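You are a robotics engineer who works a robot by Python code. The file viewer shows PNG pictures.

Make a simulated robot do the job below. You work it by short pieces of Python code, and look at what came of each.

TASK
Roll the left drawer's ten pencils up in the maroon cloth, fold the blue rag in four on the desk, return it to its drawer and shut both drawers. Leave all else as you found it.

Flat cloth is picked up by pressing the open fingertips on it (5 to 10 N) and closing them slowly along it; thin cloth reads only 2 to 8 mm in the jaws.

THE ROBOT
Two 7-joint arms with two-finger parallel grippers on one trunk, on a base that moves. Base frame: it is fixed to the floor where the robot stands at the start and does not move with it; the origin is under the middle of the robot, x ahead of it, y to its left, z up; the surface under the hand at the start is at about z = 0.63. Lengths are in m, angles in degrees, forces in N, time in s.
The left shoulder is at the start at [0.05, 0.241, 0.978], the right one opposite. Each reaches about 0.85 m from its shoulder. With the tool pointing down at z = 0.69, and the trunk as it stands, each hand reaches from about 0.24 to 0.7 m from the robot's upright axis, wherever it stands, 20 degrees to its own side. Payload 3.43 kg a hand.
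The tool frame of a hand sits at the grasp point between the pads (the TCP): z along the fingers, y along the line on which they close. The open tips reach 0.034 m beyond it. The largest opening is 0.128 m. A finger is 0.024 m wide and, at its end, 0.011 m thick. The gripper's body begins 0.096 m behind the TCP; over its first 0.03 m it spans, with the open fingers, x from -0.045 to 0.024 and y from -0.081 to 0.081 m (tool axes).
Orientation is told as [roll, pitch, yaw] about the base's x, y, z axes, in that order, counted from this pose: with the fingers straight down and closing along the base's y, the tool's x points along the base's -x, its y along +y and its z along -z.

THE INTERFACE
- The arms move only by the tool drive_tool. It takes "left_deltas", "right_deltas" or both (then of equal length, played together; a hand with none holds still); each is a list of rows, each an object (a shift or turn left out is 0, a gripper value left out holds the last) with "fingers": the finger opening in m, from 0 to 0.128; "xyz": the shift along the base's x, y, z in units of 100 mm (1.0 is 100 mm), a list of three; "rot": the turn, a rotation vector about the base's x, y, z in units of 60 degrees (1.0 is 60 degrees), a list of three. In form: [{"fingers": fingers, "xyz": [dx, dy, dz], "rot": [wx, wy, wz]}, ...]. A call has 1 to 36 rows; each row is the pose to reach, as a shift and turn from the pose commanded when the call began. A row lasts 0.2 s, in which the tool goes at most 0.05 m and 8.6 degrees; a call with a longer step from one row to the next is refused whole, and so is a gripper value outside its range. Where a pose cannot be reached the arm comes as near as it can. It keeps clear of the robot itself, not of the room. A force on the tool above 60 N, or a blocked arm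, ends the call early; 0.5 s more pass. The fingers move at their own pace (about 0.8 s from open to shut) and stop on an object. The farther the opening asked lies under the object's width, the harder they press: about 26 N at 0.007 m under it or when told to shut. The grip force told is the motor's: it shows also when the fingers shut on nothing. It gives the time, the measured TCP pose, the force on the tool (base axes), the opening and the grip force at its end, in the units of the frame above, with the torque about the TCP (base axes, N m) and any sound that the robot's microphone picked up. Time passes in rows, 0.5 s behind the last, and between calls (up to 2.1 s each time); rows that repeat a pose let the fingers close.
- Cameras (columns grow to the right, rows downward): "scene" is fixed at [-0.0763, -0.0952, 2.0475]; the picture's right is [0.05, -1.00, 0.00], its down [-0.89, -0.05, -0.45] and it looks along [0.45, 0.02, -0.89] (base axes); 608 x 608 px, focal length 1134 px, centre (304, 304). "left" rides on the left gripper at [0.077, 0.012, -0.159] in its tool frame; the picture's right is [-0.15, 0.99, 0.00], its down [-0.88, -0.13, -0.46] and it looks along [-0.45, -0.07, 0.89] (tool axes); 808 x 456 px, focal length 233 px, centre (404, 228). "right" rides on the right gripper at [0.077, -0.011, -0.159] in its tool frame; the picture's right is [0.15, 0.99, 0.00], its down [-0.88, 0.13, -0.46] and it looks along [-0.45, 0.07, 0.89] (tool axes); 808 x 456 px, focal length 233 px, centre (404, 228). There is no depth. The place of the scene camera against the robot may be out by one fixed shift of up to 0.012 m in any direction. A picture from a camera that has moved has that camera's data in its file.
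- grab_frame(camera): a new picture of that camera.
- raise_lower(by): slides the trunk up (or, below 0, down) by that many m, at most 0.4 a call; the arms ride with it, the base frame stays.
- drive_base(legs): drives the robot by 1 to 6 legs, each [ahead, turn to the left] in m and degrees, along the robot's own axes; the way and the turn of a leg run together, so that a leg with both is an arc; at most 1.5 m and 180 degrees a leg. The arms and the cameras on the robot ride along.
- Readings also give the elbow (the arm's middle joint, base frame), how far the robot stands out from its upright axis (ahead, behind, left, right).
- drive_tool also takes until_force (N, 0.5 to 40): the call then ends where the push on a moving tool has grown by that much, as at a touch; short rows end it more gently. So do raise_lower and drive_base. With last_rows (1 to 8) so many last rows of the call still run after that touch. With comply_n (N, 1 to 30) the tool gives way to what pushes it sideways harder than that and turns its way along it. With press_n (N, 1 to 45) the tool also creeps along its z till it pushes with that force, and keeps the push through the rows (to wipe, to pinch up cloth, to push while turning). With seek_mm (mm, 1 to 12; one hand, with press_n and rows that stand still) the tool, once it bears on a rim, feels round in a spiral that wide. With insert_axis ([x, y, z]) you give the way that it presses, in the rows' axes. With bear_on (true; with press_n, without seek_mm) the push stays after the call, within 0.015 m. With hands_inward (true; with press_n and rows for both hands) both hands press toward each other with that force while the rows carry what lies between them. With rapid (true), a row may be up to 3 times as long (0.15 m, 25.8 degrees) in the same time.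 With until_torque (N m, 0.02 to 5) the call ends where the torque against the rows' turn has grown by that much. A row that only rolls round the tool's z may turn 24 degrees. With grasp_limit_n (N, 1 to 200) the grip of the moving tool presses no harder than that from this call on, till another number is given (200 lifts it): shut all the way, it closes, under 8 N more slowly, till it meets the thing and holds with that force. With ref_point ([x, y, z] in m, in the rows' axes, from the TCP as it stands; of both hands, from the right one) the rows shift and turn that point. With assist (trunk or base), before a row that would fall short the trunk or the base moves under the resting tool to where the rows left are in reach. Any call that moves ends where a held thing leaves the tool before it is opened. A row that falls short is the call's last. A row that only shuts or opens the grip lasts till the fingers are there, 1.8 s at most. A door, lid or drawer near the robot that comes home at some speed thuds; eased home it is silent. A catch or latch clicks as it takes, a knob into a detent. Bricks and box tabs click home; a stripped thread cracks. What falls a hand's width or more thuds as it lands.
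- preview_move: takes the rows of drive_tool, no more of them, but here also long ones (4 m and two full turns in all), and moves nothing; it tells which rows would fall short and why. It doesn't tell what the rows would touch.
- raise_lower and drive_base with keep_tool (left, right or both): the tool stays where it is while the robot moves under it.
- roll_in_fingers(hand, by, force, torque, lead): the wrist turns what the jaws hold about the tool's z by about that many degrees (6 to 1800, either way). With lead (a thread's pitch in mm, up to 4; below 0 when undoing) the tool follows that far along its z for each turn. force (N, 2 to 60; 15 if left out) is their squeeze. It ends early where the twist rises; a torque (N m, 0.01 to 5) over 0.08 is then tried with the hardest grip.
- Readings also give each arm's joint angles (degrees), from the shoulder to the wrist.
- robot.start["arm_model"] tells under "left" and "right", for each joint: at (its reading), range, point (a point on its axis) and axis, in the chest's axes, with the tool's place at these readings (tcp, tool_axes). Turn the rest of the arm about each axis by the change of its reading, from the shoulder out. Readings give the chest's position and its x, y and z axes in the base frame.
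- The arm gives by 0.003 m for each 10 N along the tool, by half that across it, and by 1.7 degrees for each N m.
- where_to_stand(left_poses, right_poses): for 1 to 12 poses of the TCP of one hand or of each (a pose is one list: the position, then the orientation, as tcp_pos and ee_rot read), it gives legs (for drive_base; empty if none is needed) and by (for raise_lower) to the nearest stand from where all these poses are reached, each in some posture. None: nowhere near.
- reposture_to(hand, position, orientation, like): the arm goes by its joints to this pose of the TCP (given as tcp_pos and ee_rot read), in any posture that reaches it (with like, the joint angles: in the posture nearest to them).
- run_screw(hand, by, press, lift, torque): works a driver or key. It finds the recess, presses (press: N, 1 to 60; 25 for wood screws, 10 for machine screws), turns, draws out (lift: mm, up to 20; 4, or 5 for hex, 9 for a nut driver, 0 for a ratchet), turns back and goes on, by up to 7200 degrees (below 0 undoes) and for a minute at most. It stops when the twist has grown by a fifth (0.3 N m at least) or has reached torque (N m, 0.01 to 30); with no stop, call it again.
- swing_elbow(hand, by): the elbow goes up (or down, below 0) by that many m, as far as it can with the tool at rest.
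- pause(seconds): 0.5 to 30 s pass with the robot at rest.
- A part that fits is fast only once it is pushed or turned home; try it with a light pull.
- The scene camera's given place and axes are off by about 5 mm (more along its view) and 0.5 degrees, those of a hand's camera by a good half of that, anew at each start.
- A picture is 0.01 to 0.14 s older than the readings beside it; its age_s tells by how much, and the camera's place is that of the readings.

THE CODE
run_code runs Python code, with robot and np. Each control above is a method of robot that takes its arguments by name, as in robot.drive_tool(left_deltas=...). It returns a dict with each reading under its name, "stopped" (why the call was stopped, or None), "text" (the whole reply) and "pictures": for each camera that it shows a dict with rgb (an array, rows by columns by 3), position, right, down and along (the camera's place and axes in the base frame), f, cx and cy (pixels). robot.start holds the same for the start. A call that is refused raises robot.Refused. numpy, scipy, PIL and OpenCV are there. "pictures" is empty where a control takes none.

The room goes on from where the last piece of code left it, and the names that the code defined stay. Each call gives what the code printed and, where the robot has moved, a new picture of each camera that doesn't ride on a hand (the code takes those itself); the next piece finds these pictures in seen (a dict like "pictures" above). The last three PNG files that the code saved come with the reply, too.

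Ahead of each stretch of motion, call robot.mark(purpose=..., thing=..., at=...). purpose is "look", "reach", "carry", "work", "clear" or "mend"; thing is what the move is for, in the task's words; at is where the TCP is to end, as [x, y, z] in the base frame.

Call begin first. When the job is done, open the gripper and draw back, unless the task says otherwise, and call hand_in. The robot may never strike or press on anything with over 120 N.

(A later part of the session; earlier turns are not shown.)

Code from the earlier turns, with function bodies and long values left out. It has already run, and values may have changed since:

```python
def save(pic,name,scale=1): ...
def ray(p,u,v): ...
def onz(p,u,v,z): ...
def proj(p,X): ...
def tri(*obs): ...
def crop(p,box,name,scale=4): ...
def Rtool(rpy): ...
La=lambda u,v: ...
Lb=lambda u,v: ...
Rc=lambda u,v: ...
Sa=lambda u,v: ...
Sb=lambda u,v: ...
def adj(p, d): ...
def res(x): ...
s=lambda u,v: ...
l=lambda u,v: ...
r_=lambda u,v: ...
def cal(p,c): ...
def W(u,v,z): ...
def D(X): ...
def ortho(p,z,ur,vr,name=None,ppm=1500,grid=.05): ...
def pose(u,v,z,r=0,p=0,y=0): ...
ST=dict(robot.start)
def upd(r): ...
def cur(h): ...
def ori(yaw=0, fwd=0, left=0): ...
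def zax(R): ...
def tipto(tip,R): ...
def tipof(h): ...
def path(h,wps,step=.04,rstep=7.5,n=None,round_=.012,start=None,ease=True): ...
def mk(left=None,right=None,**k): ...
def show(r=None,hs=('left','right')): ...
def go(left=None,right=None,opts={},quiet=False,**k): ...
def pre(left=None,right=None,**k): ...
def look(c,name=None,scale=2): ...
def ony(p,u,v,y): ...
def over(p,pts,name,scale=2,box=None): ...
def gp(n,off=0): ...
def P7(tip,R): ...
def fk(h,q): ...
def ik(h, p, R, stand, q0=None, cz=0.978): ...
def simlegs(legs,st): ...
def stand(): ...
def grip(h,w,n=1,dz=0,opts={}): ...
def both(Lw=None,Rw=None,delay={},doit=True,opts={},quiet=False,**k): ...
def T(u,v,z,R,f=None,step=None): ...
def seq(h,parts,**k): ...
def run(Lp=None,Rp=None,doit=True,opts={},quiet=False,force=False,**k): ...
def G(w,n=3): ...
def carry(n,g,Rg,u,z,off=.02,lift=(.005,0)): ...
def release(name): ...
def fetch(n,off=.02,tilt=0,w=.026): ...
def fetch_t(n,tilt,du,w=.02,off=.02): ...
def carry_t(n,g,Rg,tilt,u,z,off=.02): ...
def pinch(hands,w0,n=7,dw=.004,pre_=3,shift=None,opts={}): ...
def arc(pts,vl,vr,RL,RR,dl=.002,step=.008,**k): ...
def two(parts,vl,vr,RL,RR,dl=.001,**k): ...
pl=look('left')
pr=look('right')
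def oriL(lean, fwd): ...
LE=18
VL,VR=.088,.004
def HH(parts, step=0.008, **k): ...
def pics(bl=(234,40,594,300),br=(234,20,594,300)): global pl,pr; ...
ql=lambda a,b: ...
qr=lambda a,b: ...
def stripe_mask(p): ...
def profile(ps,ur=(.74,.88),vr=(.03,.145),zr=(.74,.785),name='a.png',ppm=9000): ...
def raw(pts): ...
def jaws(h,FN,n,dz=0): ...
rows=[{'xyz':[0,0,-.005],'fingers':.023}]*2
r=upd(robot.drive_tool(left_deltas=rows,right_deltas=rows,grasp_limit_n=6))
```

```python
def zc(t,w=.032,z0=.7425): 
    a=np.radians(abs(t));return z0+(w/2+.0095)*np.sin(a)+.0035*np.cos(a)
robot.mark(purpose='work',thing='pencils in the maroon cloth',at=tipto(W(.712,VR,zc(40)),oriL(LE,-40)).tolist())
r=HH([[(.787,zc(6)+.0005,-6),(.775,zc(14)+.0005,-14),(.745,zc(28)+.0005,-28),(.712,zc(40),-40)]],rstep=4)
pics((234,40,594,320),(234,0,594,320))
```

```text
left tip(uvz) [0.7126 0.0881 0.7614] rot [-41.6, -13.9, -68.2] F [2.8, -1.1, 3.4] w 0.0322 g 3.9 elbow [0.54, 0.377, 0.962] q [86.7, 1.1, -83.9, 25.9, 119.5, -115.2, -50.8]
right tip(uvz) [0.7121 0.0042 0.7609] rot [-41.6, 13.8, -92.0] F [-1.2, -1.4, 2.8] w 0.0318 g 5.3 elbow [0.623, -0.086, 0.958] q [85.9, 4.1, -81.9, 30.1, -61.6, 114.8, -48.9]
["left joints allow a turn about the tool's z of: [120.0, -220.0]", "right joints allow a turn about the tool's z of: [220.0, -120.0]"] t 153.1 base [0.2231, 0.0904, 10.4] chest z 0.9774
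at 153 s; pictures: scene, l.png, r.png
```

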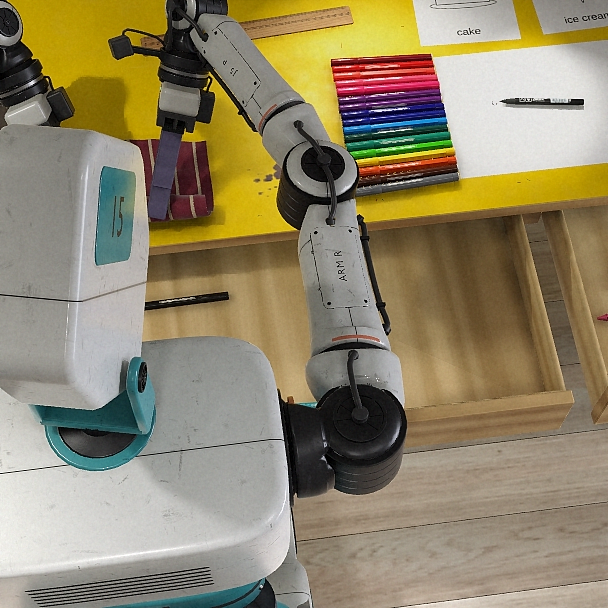

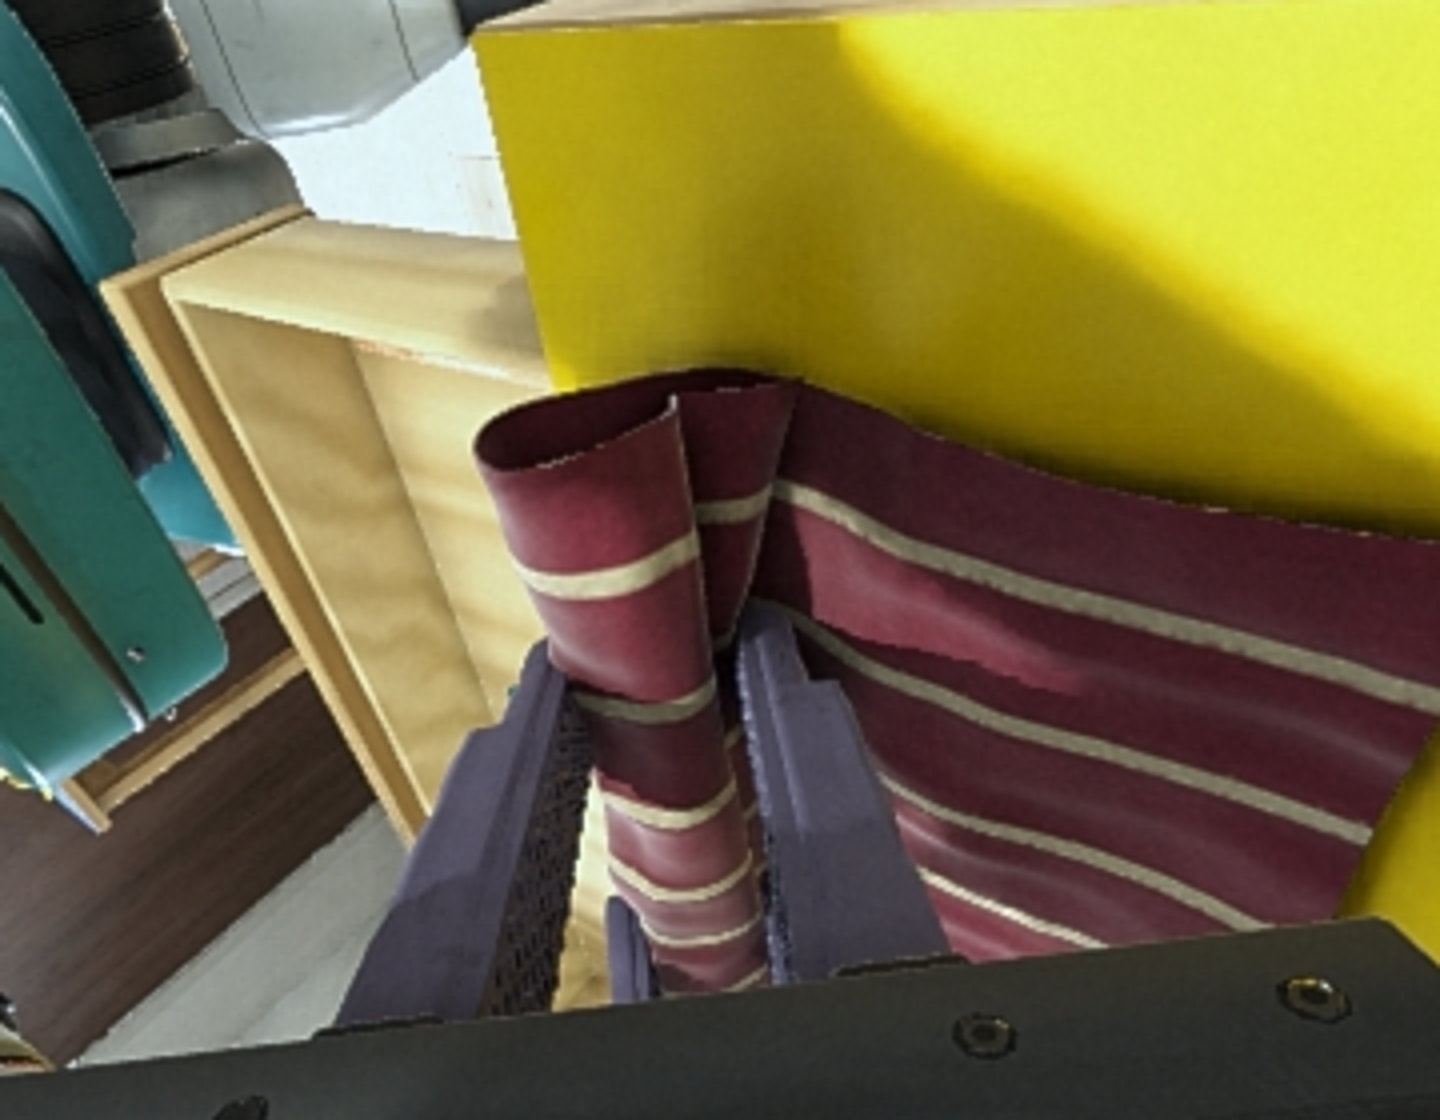

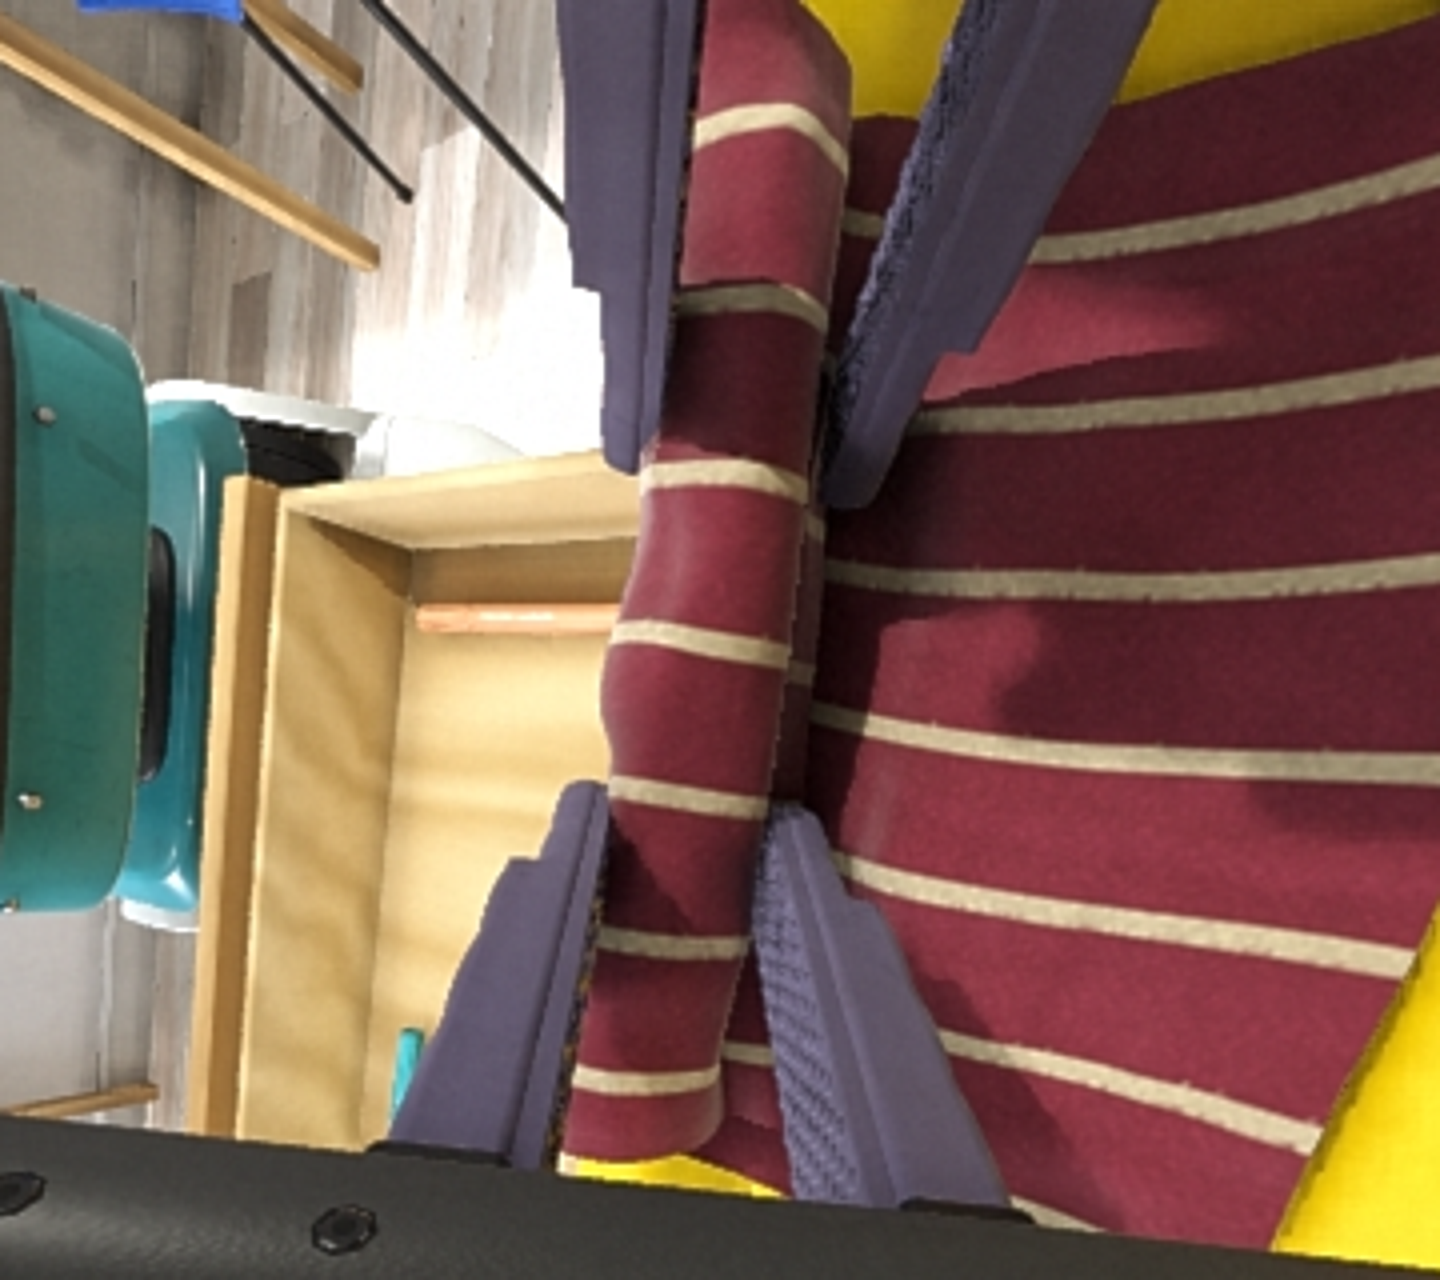

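```python
def NF(N,F):
    N=np.array(N);F=np.array(F);c=(N+F)/2;d=F-N
    return (c[0],c[1],float(np.degrees(np.arctan2(d[1],d[0]))),round(float(np.linalg.norm(d)),4))
def HJ(pts,ns,**k):
    # explicit rows: tip centre, turn and opening all interpolated
    p=(D(tipof('left'))+D(tipof('right')))/2;R=cur('right')[1];z=D(zax(R))
    K=np.array([(p[0],p[2],np.degrees(np.arctan2(z[0],-z[2])),(ST['left_width']+ST['right_width'])/2)]+list(pts));A=[]
    for i,n in enumerate(ns):
        for t in np.arange(1,n+1)/n: A.append(K[i]*(1-t)+K[i+1]*t)
    d={}
    for h,v,sg in (('left',VL,-1),('right',VR,1)):
        p0,Rs=cur(h);rows=[]
        for u,z,t,w in A:
            R=oriL(sg*LE,t);rows.append({'xyz':((tipto(W(u,v,z),R)-p0)*10).round(5).tolist(),'rot':(np.degrees((R*Rs.inv()).as_rotvec())/60).round(5).tolist(),'fingers':round(float(w),4)})
        d[h+'_deltas']=rows
    t=robot.preview_move(**d)['text']
    if 'every row is in reach' not in t: print('PREVIEW',t);return None
    r=upd(robot.drive_tool(**d,**k));show(r);return r
pts=[NF((.7035,.7715),(.739,.7515)),NF((.712,.764),(.764,.750)),NF((.725,.763),(.790,.753))]
print(pts)
robot.mark(purpose='work',thing='pencils in the maroon cloth',at=tipto(W(pts[-1][0],VR,pts[-1][1]),oriL(LE,pts[-1][2])).tolist())
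r=HJ(pts,[2,3,3],grasp_limit_n=200)
pics((234,40,594,320),(234,0,594,320))
```

```text
[(np.float64(0.72125), np.float64(0.7615), -29.3960528549433, 0.0407), (np.float64(0.738), np.float64(0.757), -15.068488159492212, 0.0539), (np.float64(0.7575000000000001), np.float64(0.758), -8.74616226255521, 0.0658)]
left tip(uvz) [0.7578 0.0878 0.7571] rot [-9.0, -17.5, -77.2] F [-1.9, -0.1, 1.0] w 0.0662 g 0.0 elbow [0.509, 0.476, 0.977] q [89.4, 20.3, -82.2, 69.3, 104.7, -88.8, -39.0]
right tip(uvz) [0.7581 0.0034 0.7578] rot [-9.0, 17.4, -82.7] F [-0.7, -0.5, 0.9] w 0.066 g 0.0 elbow [0.625, -0.182, 0.976] q [89.1, 21.9, -81.7, 70.4, -75.5, 89.3, -39.2]
["left joints allow a turn about the tool's z of: [130.0, -230.0]", "right joints allow a turn about the tool's z of: [230.0, -130.0]"] t 155.5 base [0.2231, 0.0904, 10.4] chest z 0.9773
at 156 s; pictures: scene, l.png, r.png
```

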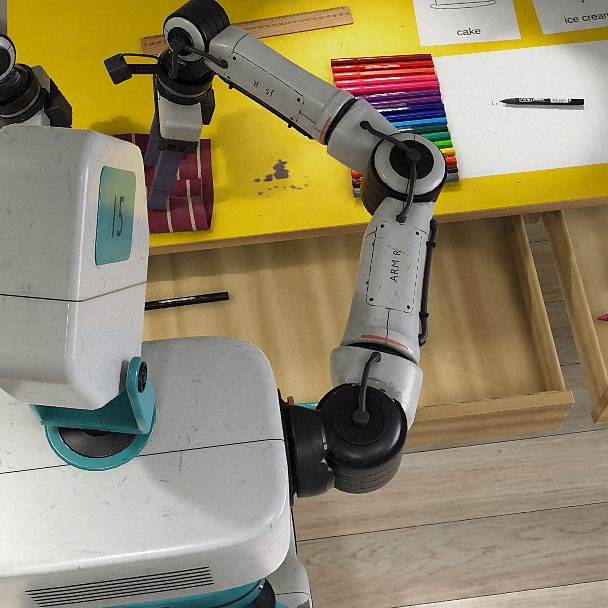

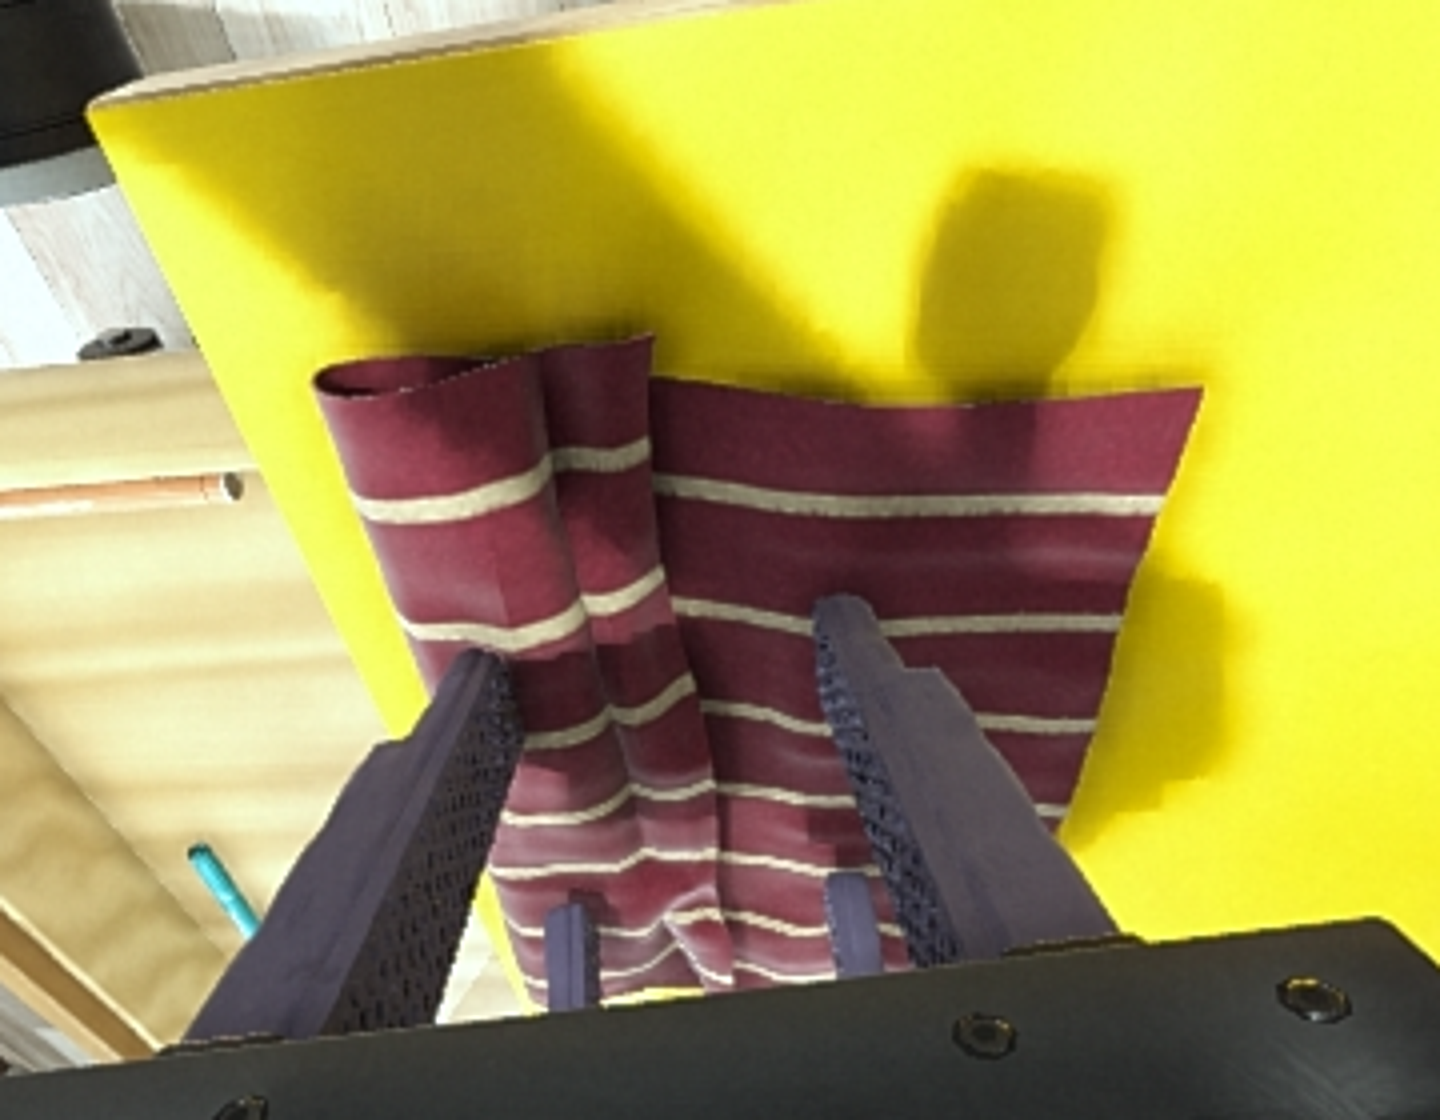

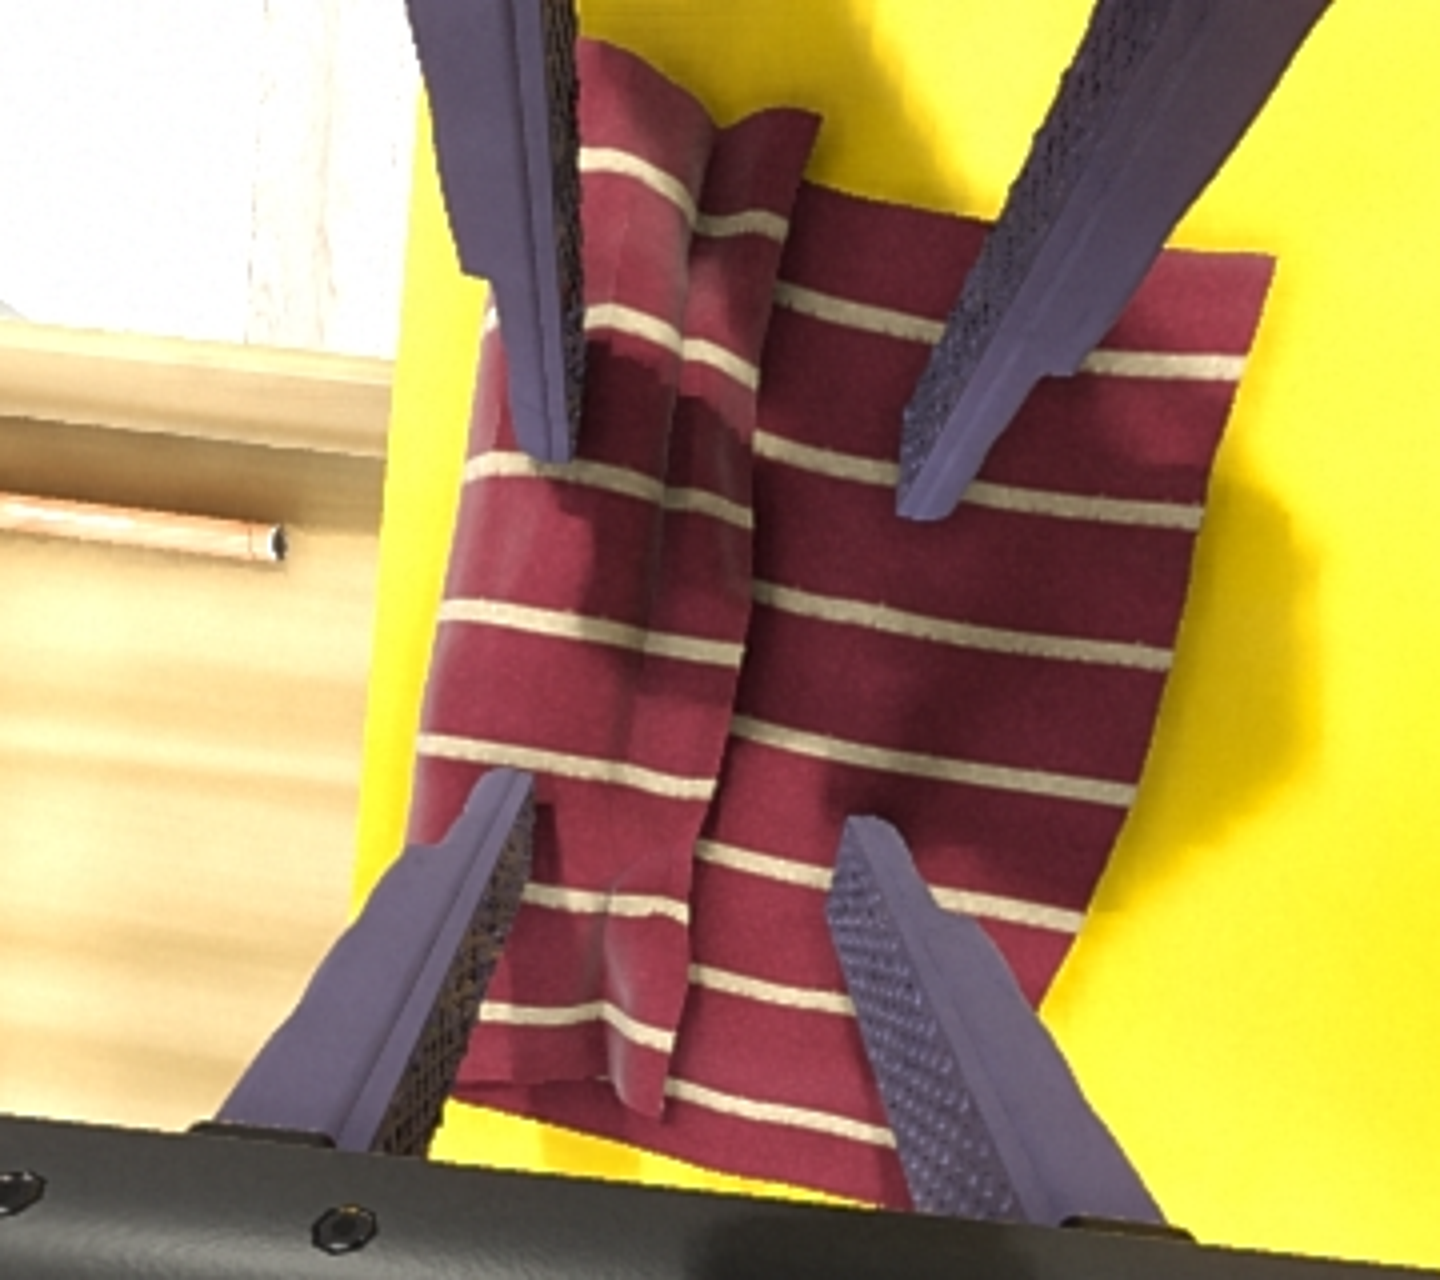

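```python
ortho(pr,.745,(.66,.88),(-.10,.18),'a.png',ppm=4500,grid=.01)
ortho(pl,.745,(.66,.88),(-.10,.18),'b.png',ppm=4500,grid=.01)
profile([pl,pr],ur=(.66,.80),vr=(.0,.115),name='c.png')
```

```text
Traceback (most recent call last):
  File "code53", line 4, in <module>
    profile([pl,pr],ur=(.66,.80),vr=(.0,.115),name='c.png')
    ~~~~~~~^^^^^^^^^^^^^^^^^^^^^^^^^^^^^^^^^^^^^^^^^^^^^^^^
  File "code43", line 12, in profile
    q=proj(p,X.reshape(len(zs),-1,3))-.5;M=M*cv2.remap(stripe_mask(p),q[...,0].astype('f4'),q[...,1].astype('f4'),cv2.INTER_LINEAR).reshape(uu.shape)
                                             ~~~~~~~~~^^^^^^^^^^^^^^^^^^^^^^^^^^^^^^^^^^^^^^^^^^^^^^^^^^^^^^^^^^^^^^^^^^^^^^^^^^^^^
cv2.error: OpenCV(4.12.0) /io/opencv/modules/imgproc/src/imgwarp.cpp:1713: error: (-215:Assertion failed) dst.cols < SHRT_MAX && dst.rows < SHRT_MAX && src.cols < SHRT_MAX && src.rows < SHRT_MAX in function 'remap'
at 156 s; pictures: a.png, b.png
```

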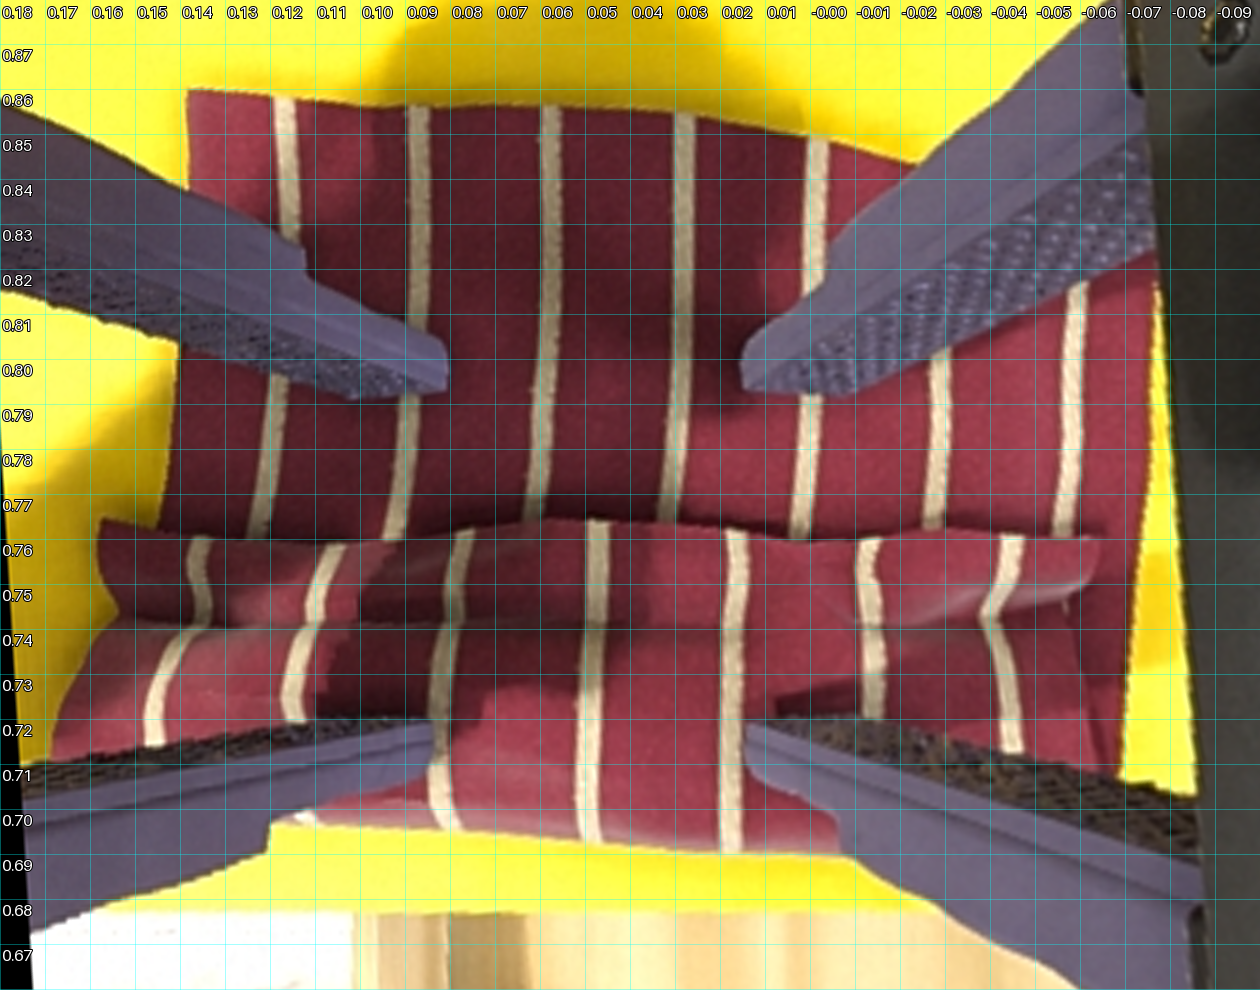

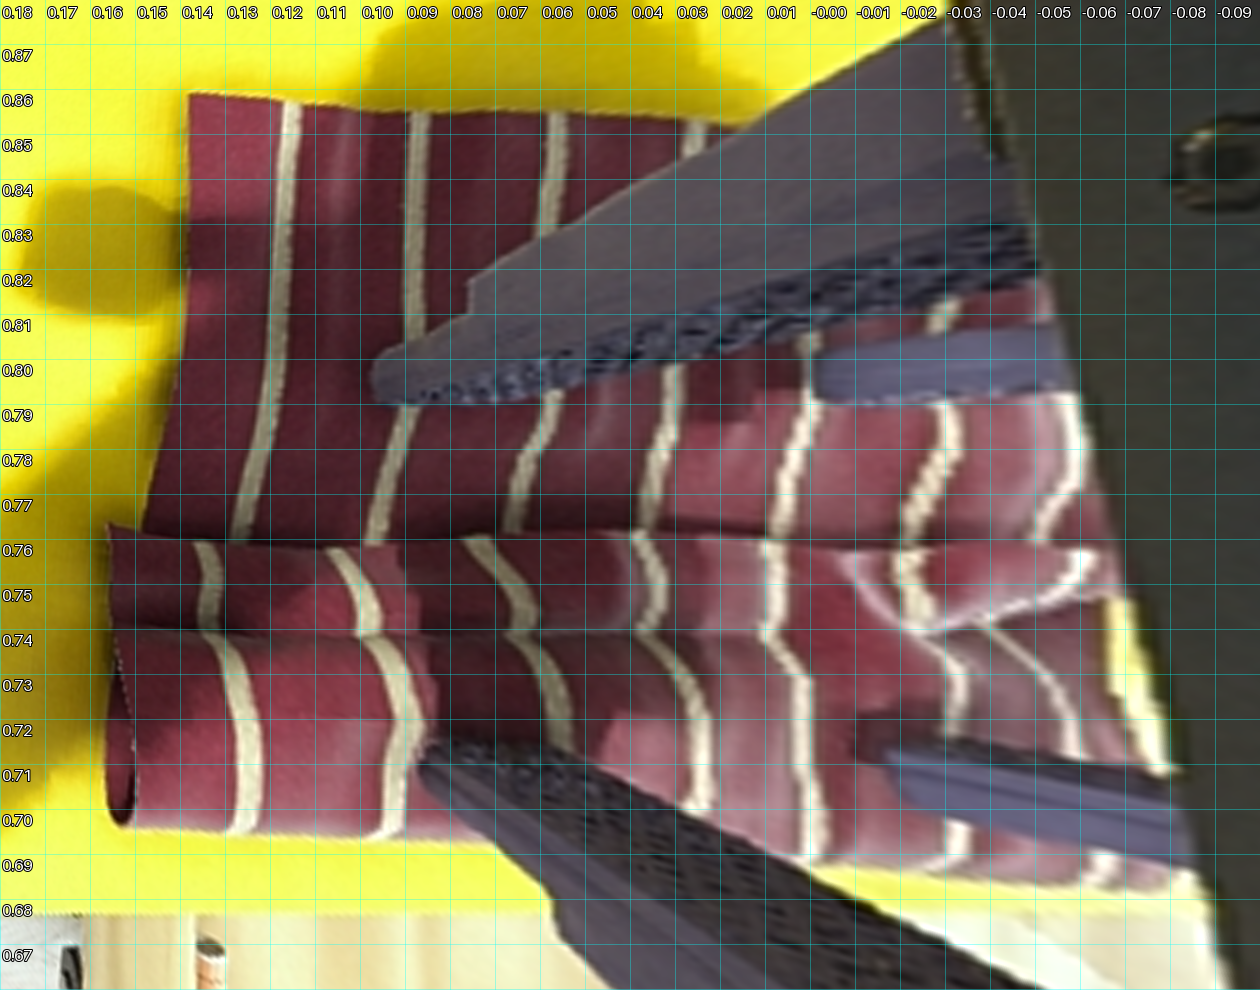

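```python
RL=ori(-93,0,-3);RR=ori(-96,0,3);vl,vr=.106,-.046
robot.mark(purpose='reach',thing='maroon cloth, far edge',at=tipto(W(.82,vr,.742),RR).tolist())
r=run([[T(.765,VL+.003,.785,oriL(-15,-6),None,.02),T(.83,vl,.785,RL,.032,.03),T(.837,vl,.765,RL,None,.02)]],
      [[T(.765,VR-.006,.785,oriL(15,-6),None,.02),T(.815,vr,.785,RR,.032,.03),T(.818,vr,.765,RR,None,.02)]],round_=.008)
pl=look('left');pr=look('right')
ortho(pr,.745,(.66,.88),(-.10,.18),'a.png',ppm=4500,grid=.01)
ortho(pl,.745,(.66,.88),(-.10,.18),'b.png',ppm=4500,grid=.01)
```

```text
left tip(uvz) [0.8366 0.1068 0.7655] rot [0.0, -3.1, -82.9] F [-0.6, -0.9, 4.0] w 0.0322 g 0.1 elbow [0.535, 0.397, 1.008] q [95.8, 5.0, -89.2, 45.1, 95.6, -93.1, -52.6]
right tip(uvz) [ 0.8174 -0.0454  0.765 ] rot [-0.4, 3.2, -86.0] F [-2.4, 0.2, 1.7] w 0.0318 g 0.1 elbow [0.627, -0.15, 1.005] q [95.2, 15.8, -87.9, 60.1, -85.0, 93.3, -39.2]
["left joints allow a turn about the tool's z of: [120.0, -220.0]", "right joints allow a turn about the tool's z of: [210.0, -130.0]"] t 157.4 base [0.2231, 0.0905, 10.4] chest z 0.9765
at 159 s; pictures: scene, a.png, b.png
```

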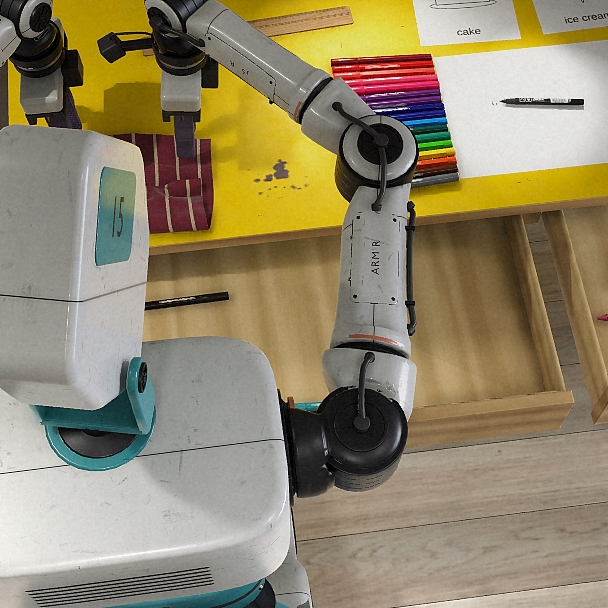

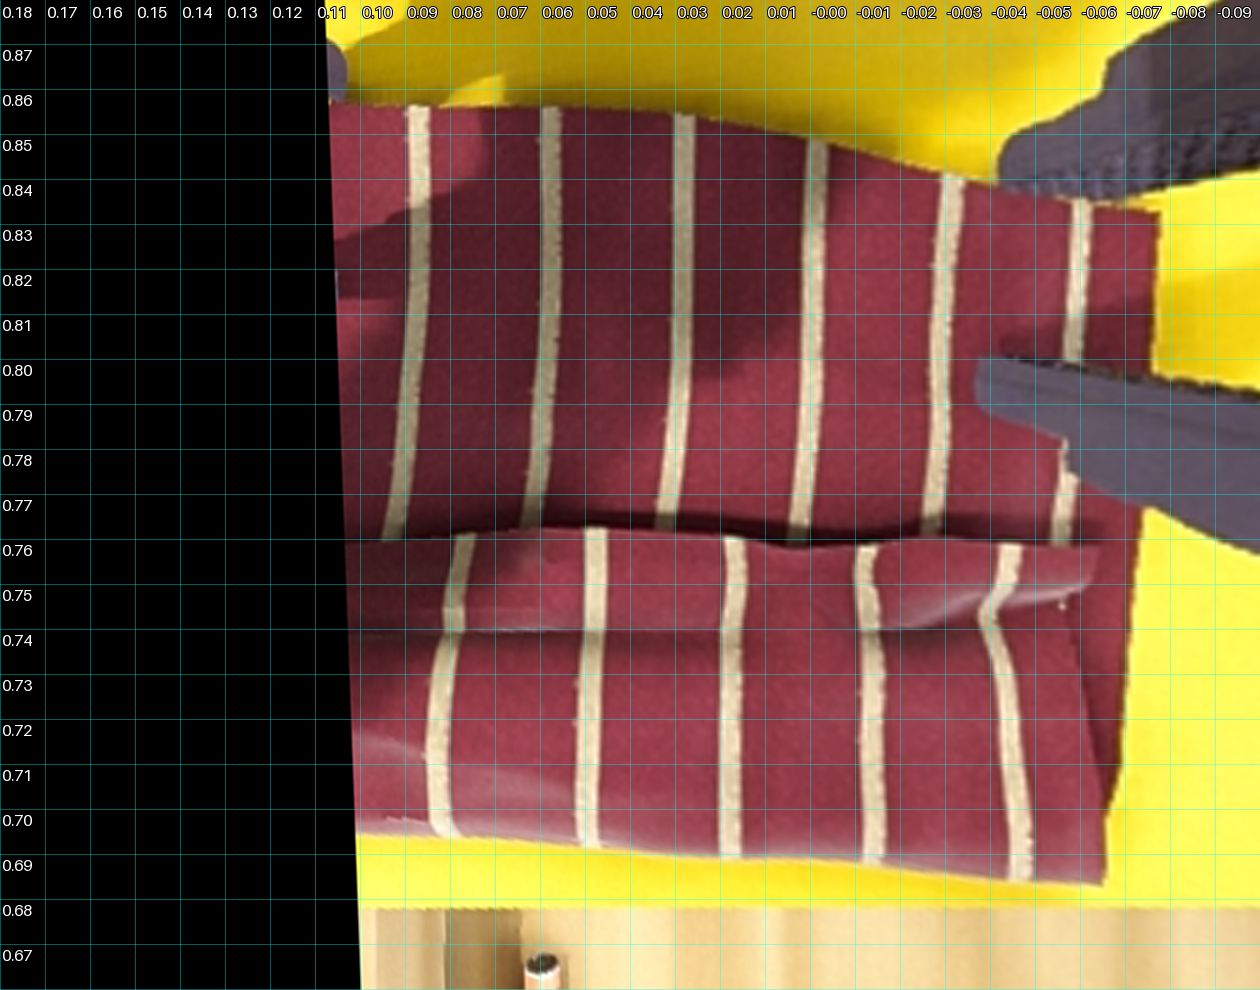

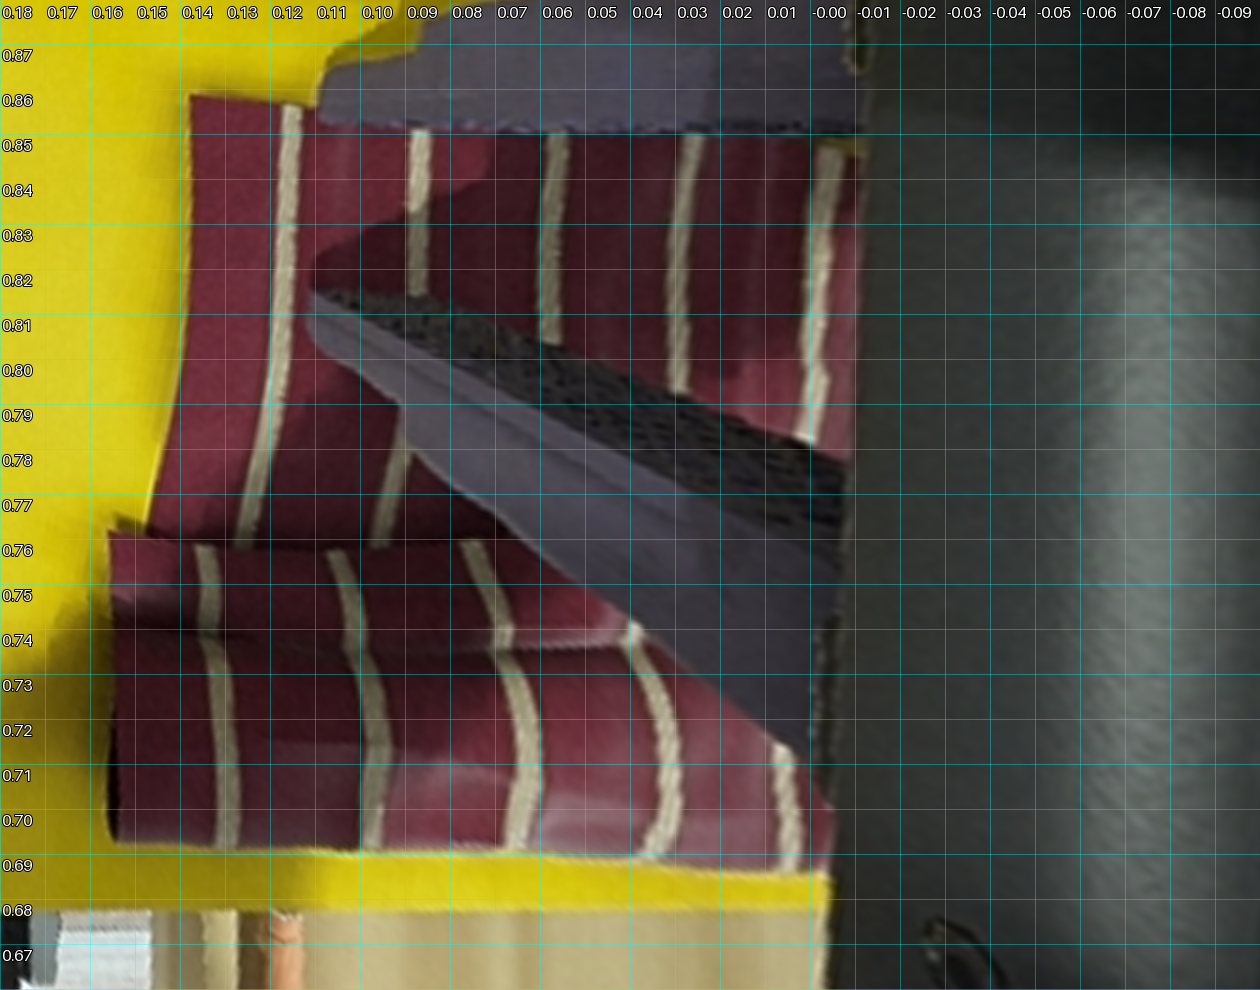

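```python
robot.mark(purpose='work',thing='maroon cloth',at=tipto(W(.818,vr,.742),RR).tolist())
r=run([[T(.836,vl,.7425,RL,None,.01)]],[[T(.817,vr,.7425,RR,None,.01)]],quiet=True)
r=pinch(['left','right'],.032,pre_=2,dw=.005)
pics()
```

```text
left tip(uvz) [0.8356 0.105  0.7417] rot [0.2, -3.0, -82.8] F [0.7, 1.1, 6.5] w 0.0018 g 25.4 elbow [0.536, 0.399, 0.994] q [93.2, 5.3, -89.0, 46.5, 93.6, -91.1, -51.7]
right tip(uvz) [ 0.8173 -0.0455  0.7413] rot [-0.3, 2.6, -86.0] F [-0.7, -0.8, 6.6] w 0.0068 g 4.5 elbow [0.628, -0.149, 0.993] q [93.1, 15.7, -88.9, 60.4, -86.4, 91.3, -38.9]
["left joints allow a turn about the tool's z of: [120.0, -220.0]", "right joints allow a turn about the tool's z of: [210.0, -130.0]"] t 173.4 base [0.2231, 0.0904, 10.4] chest z 0.9765
at 174 s; pictures: scene, l.png, r.png
```

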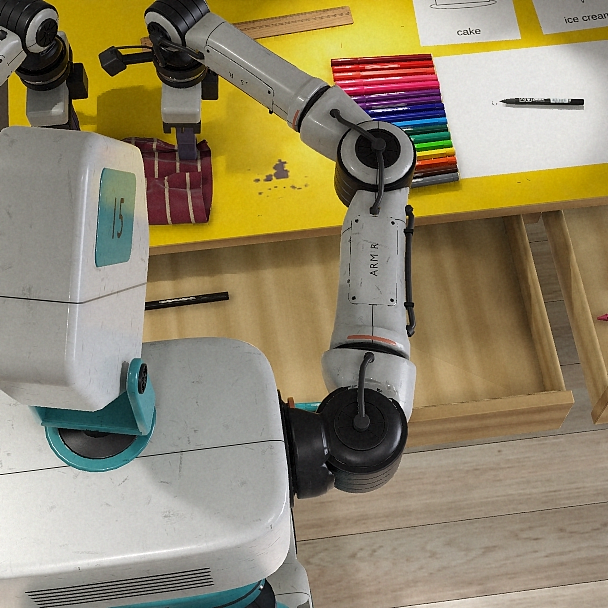

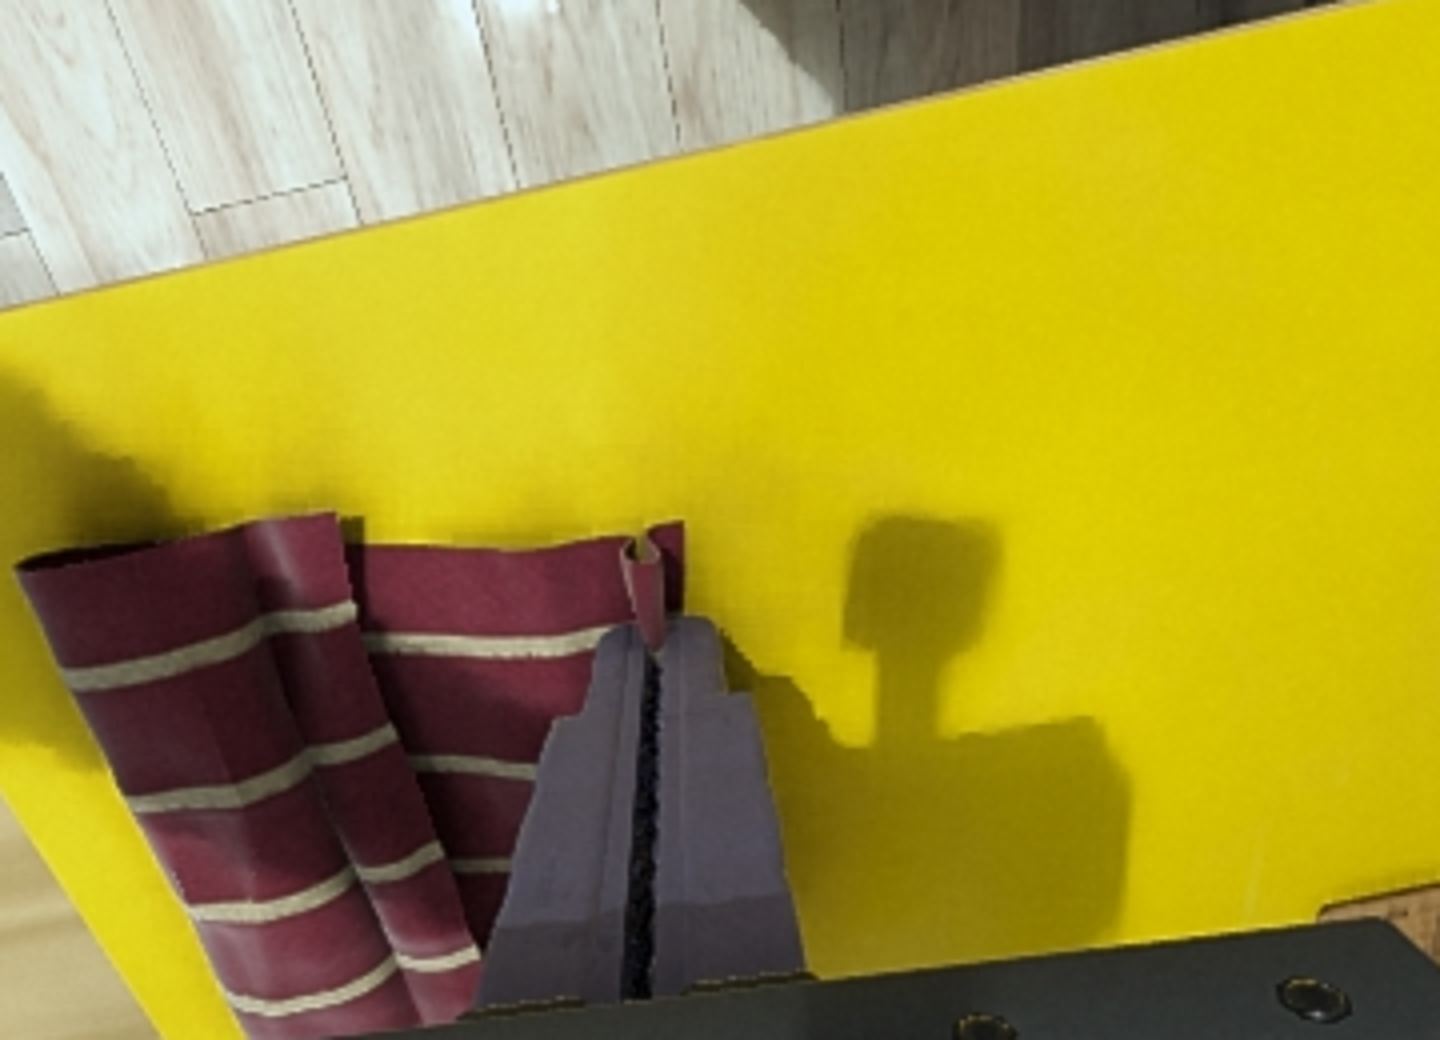

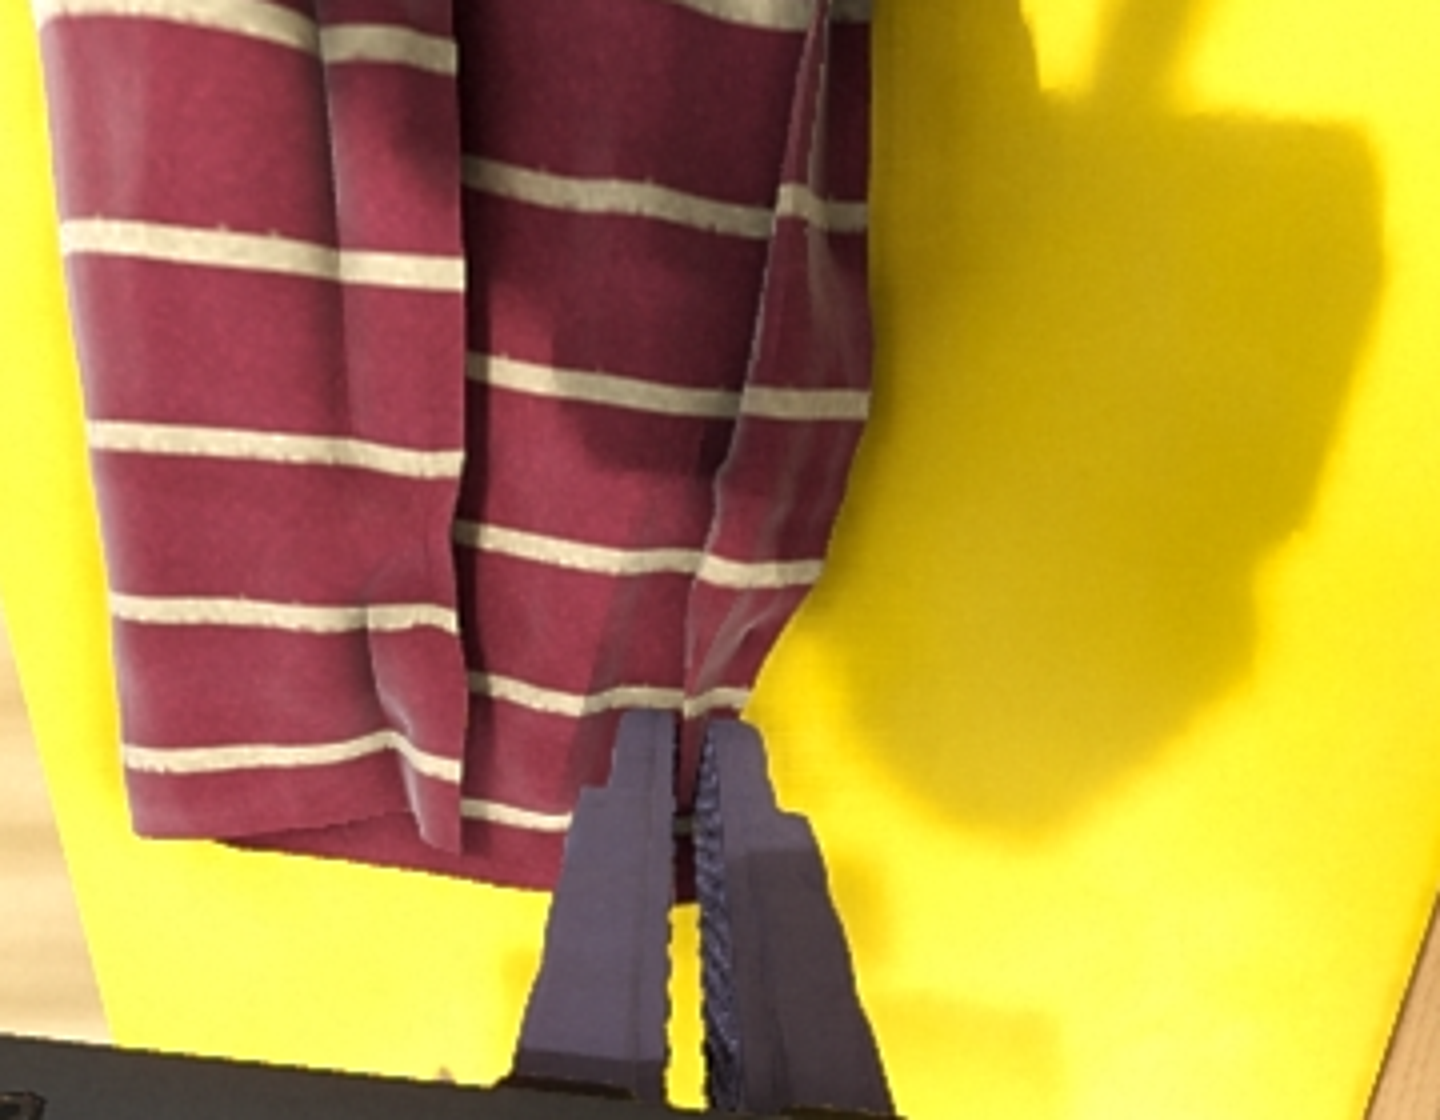

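```python
r=upd(robot.drive_tool(right_deltas=[{'xyz':[0,0,0],'fingers':0.0}],grasp_limit_n=200));show(r,['right'])
pr=look('right');crop(pr,(294,60,514,300),'r.png',5)
```

```text
right tip(uvz) [ 0.8173 -0.0455  0.7413] rot [-0.3, 2.6, -86.0] F [-0.7, -0.8, 6.6] w 0.0068 g 4.4 elbow [0.628, -0.149, 0.993] q [93.1, 15.7, -88.9, 60.4, -86.4, 91.3, -38.9]
["right joints allow a turn about the tool's z of: [210.0, -130.0]"] t 174.0 base [0.2231, 0.0904, 10.4] chest z 0.9765
at 175 s; pictures: scene, r.png
```

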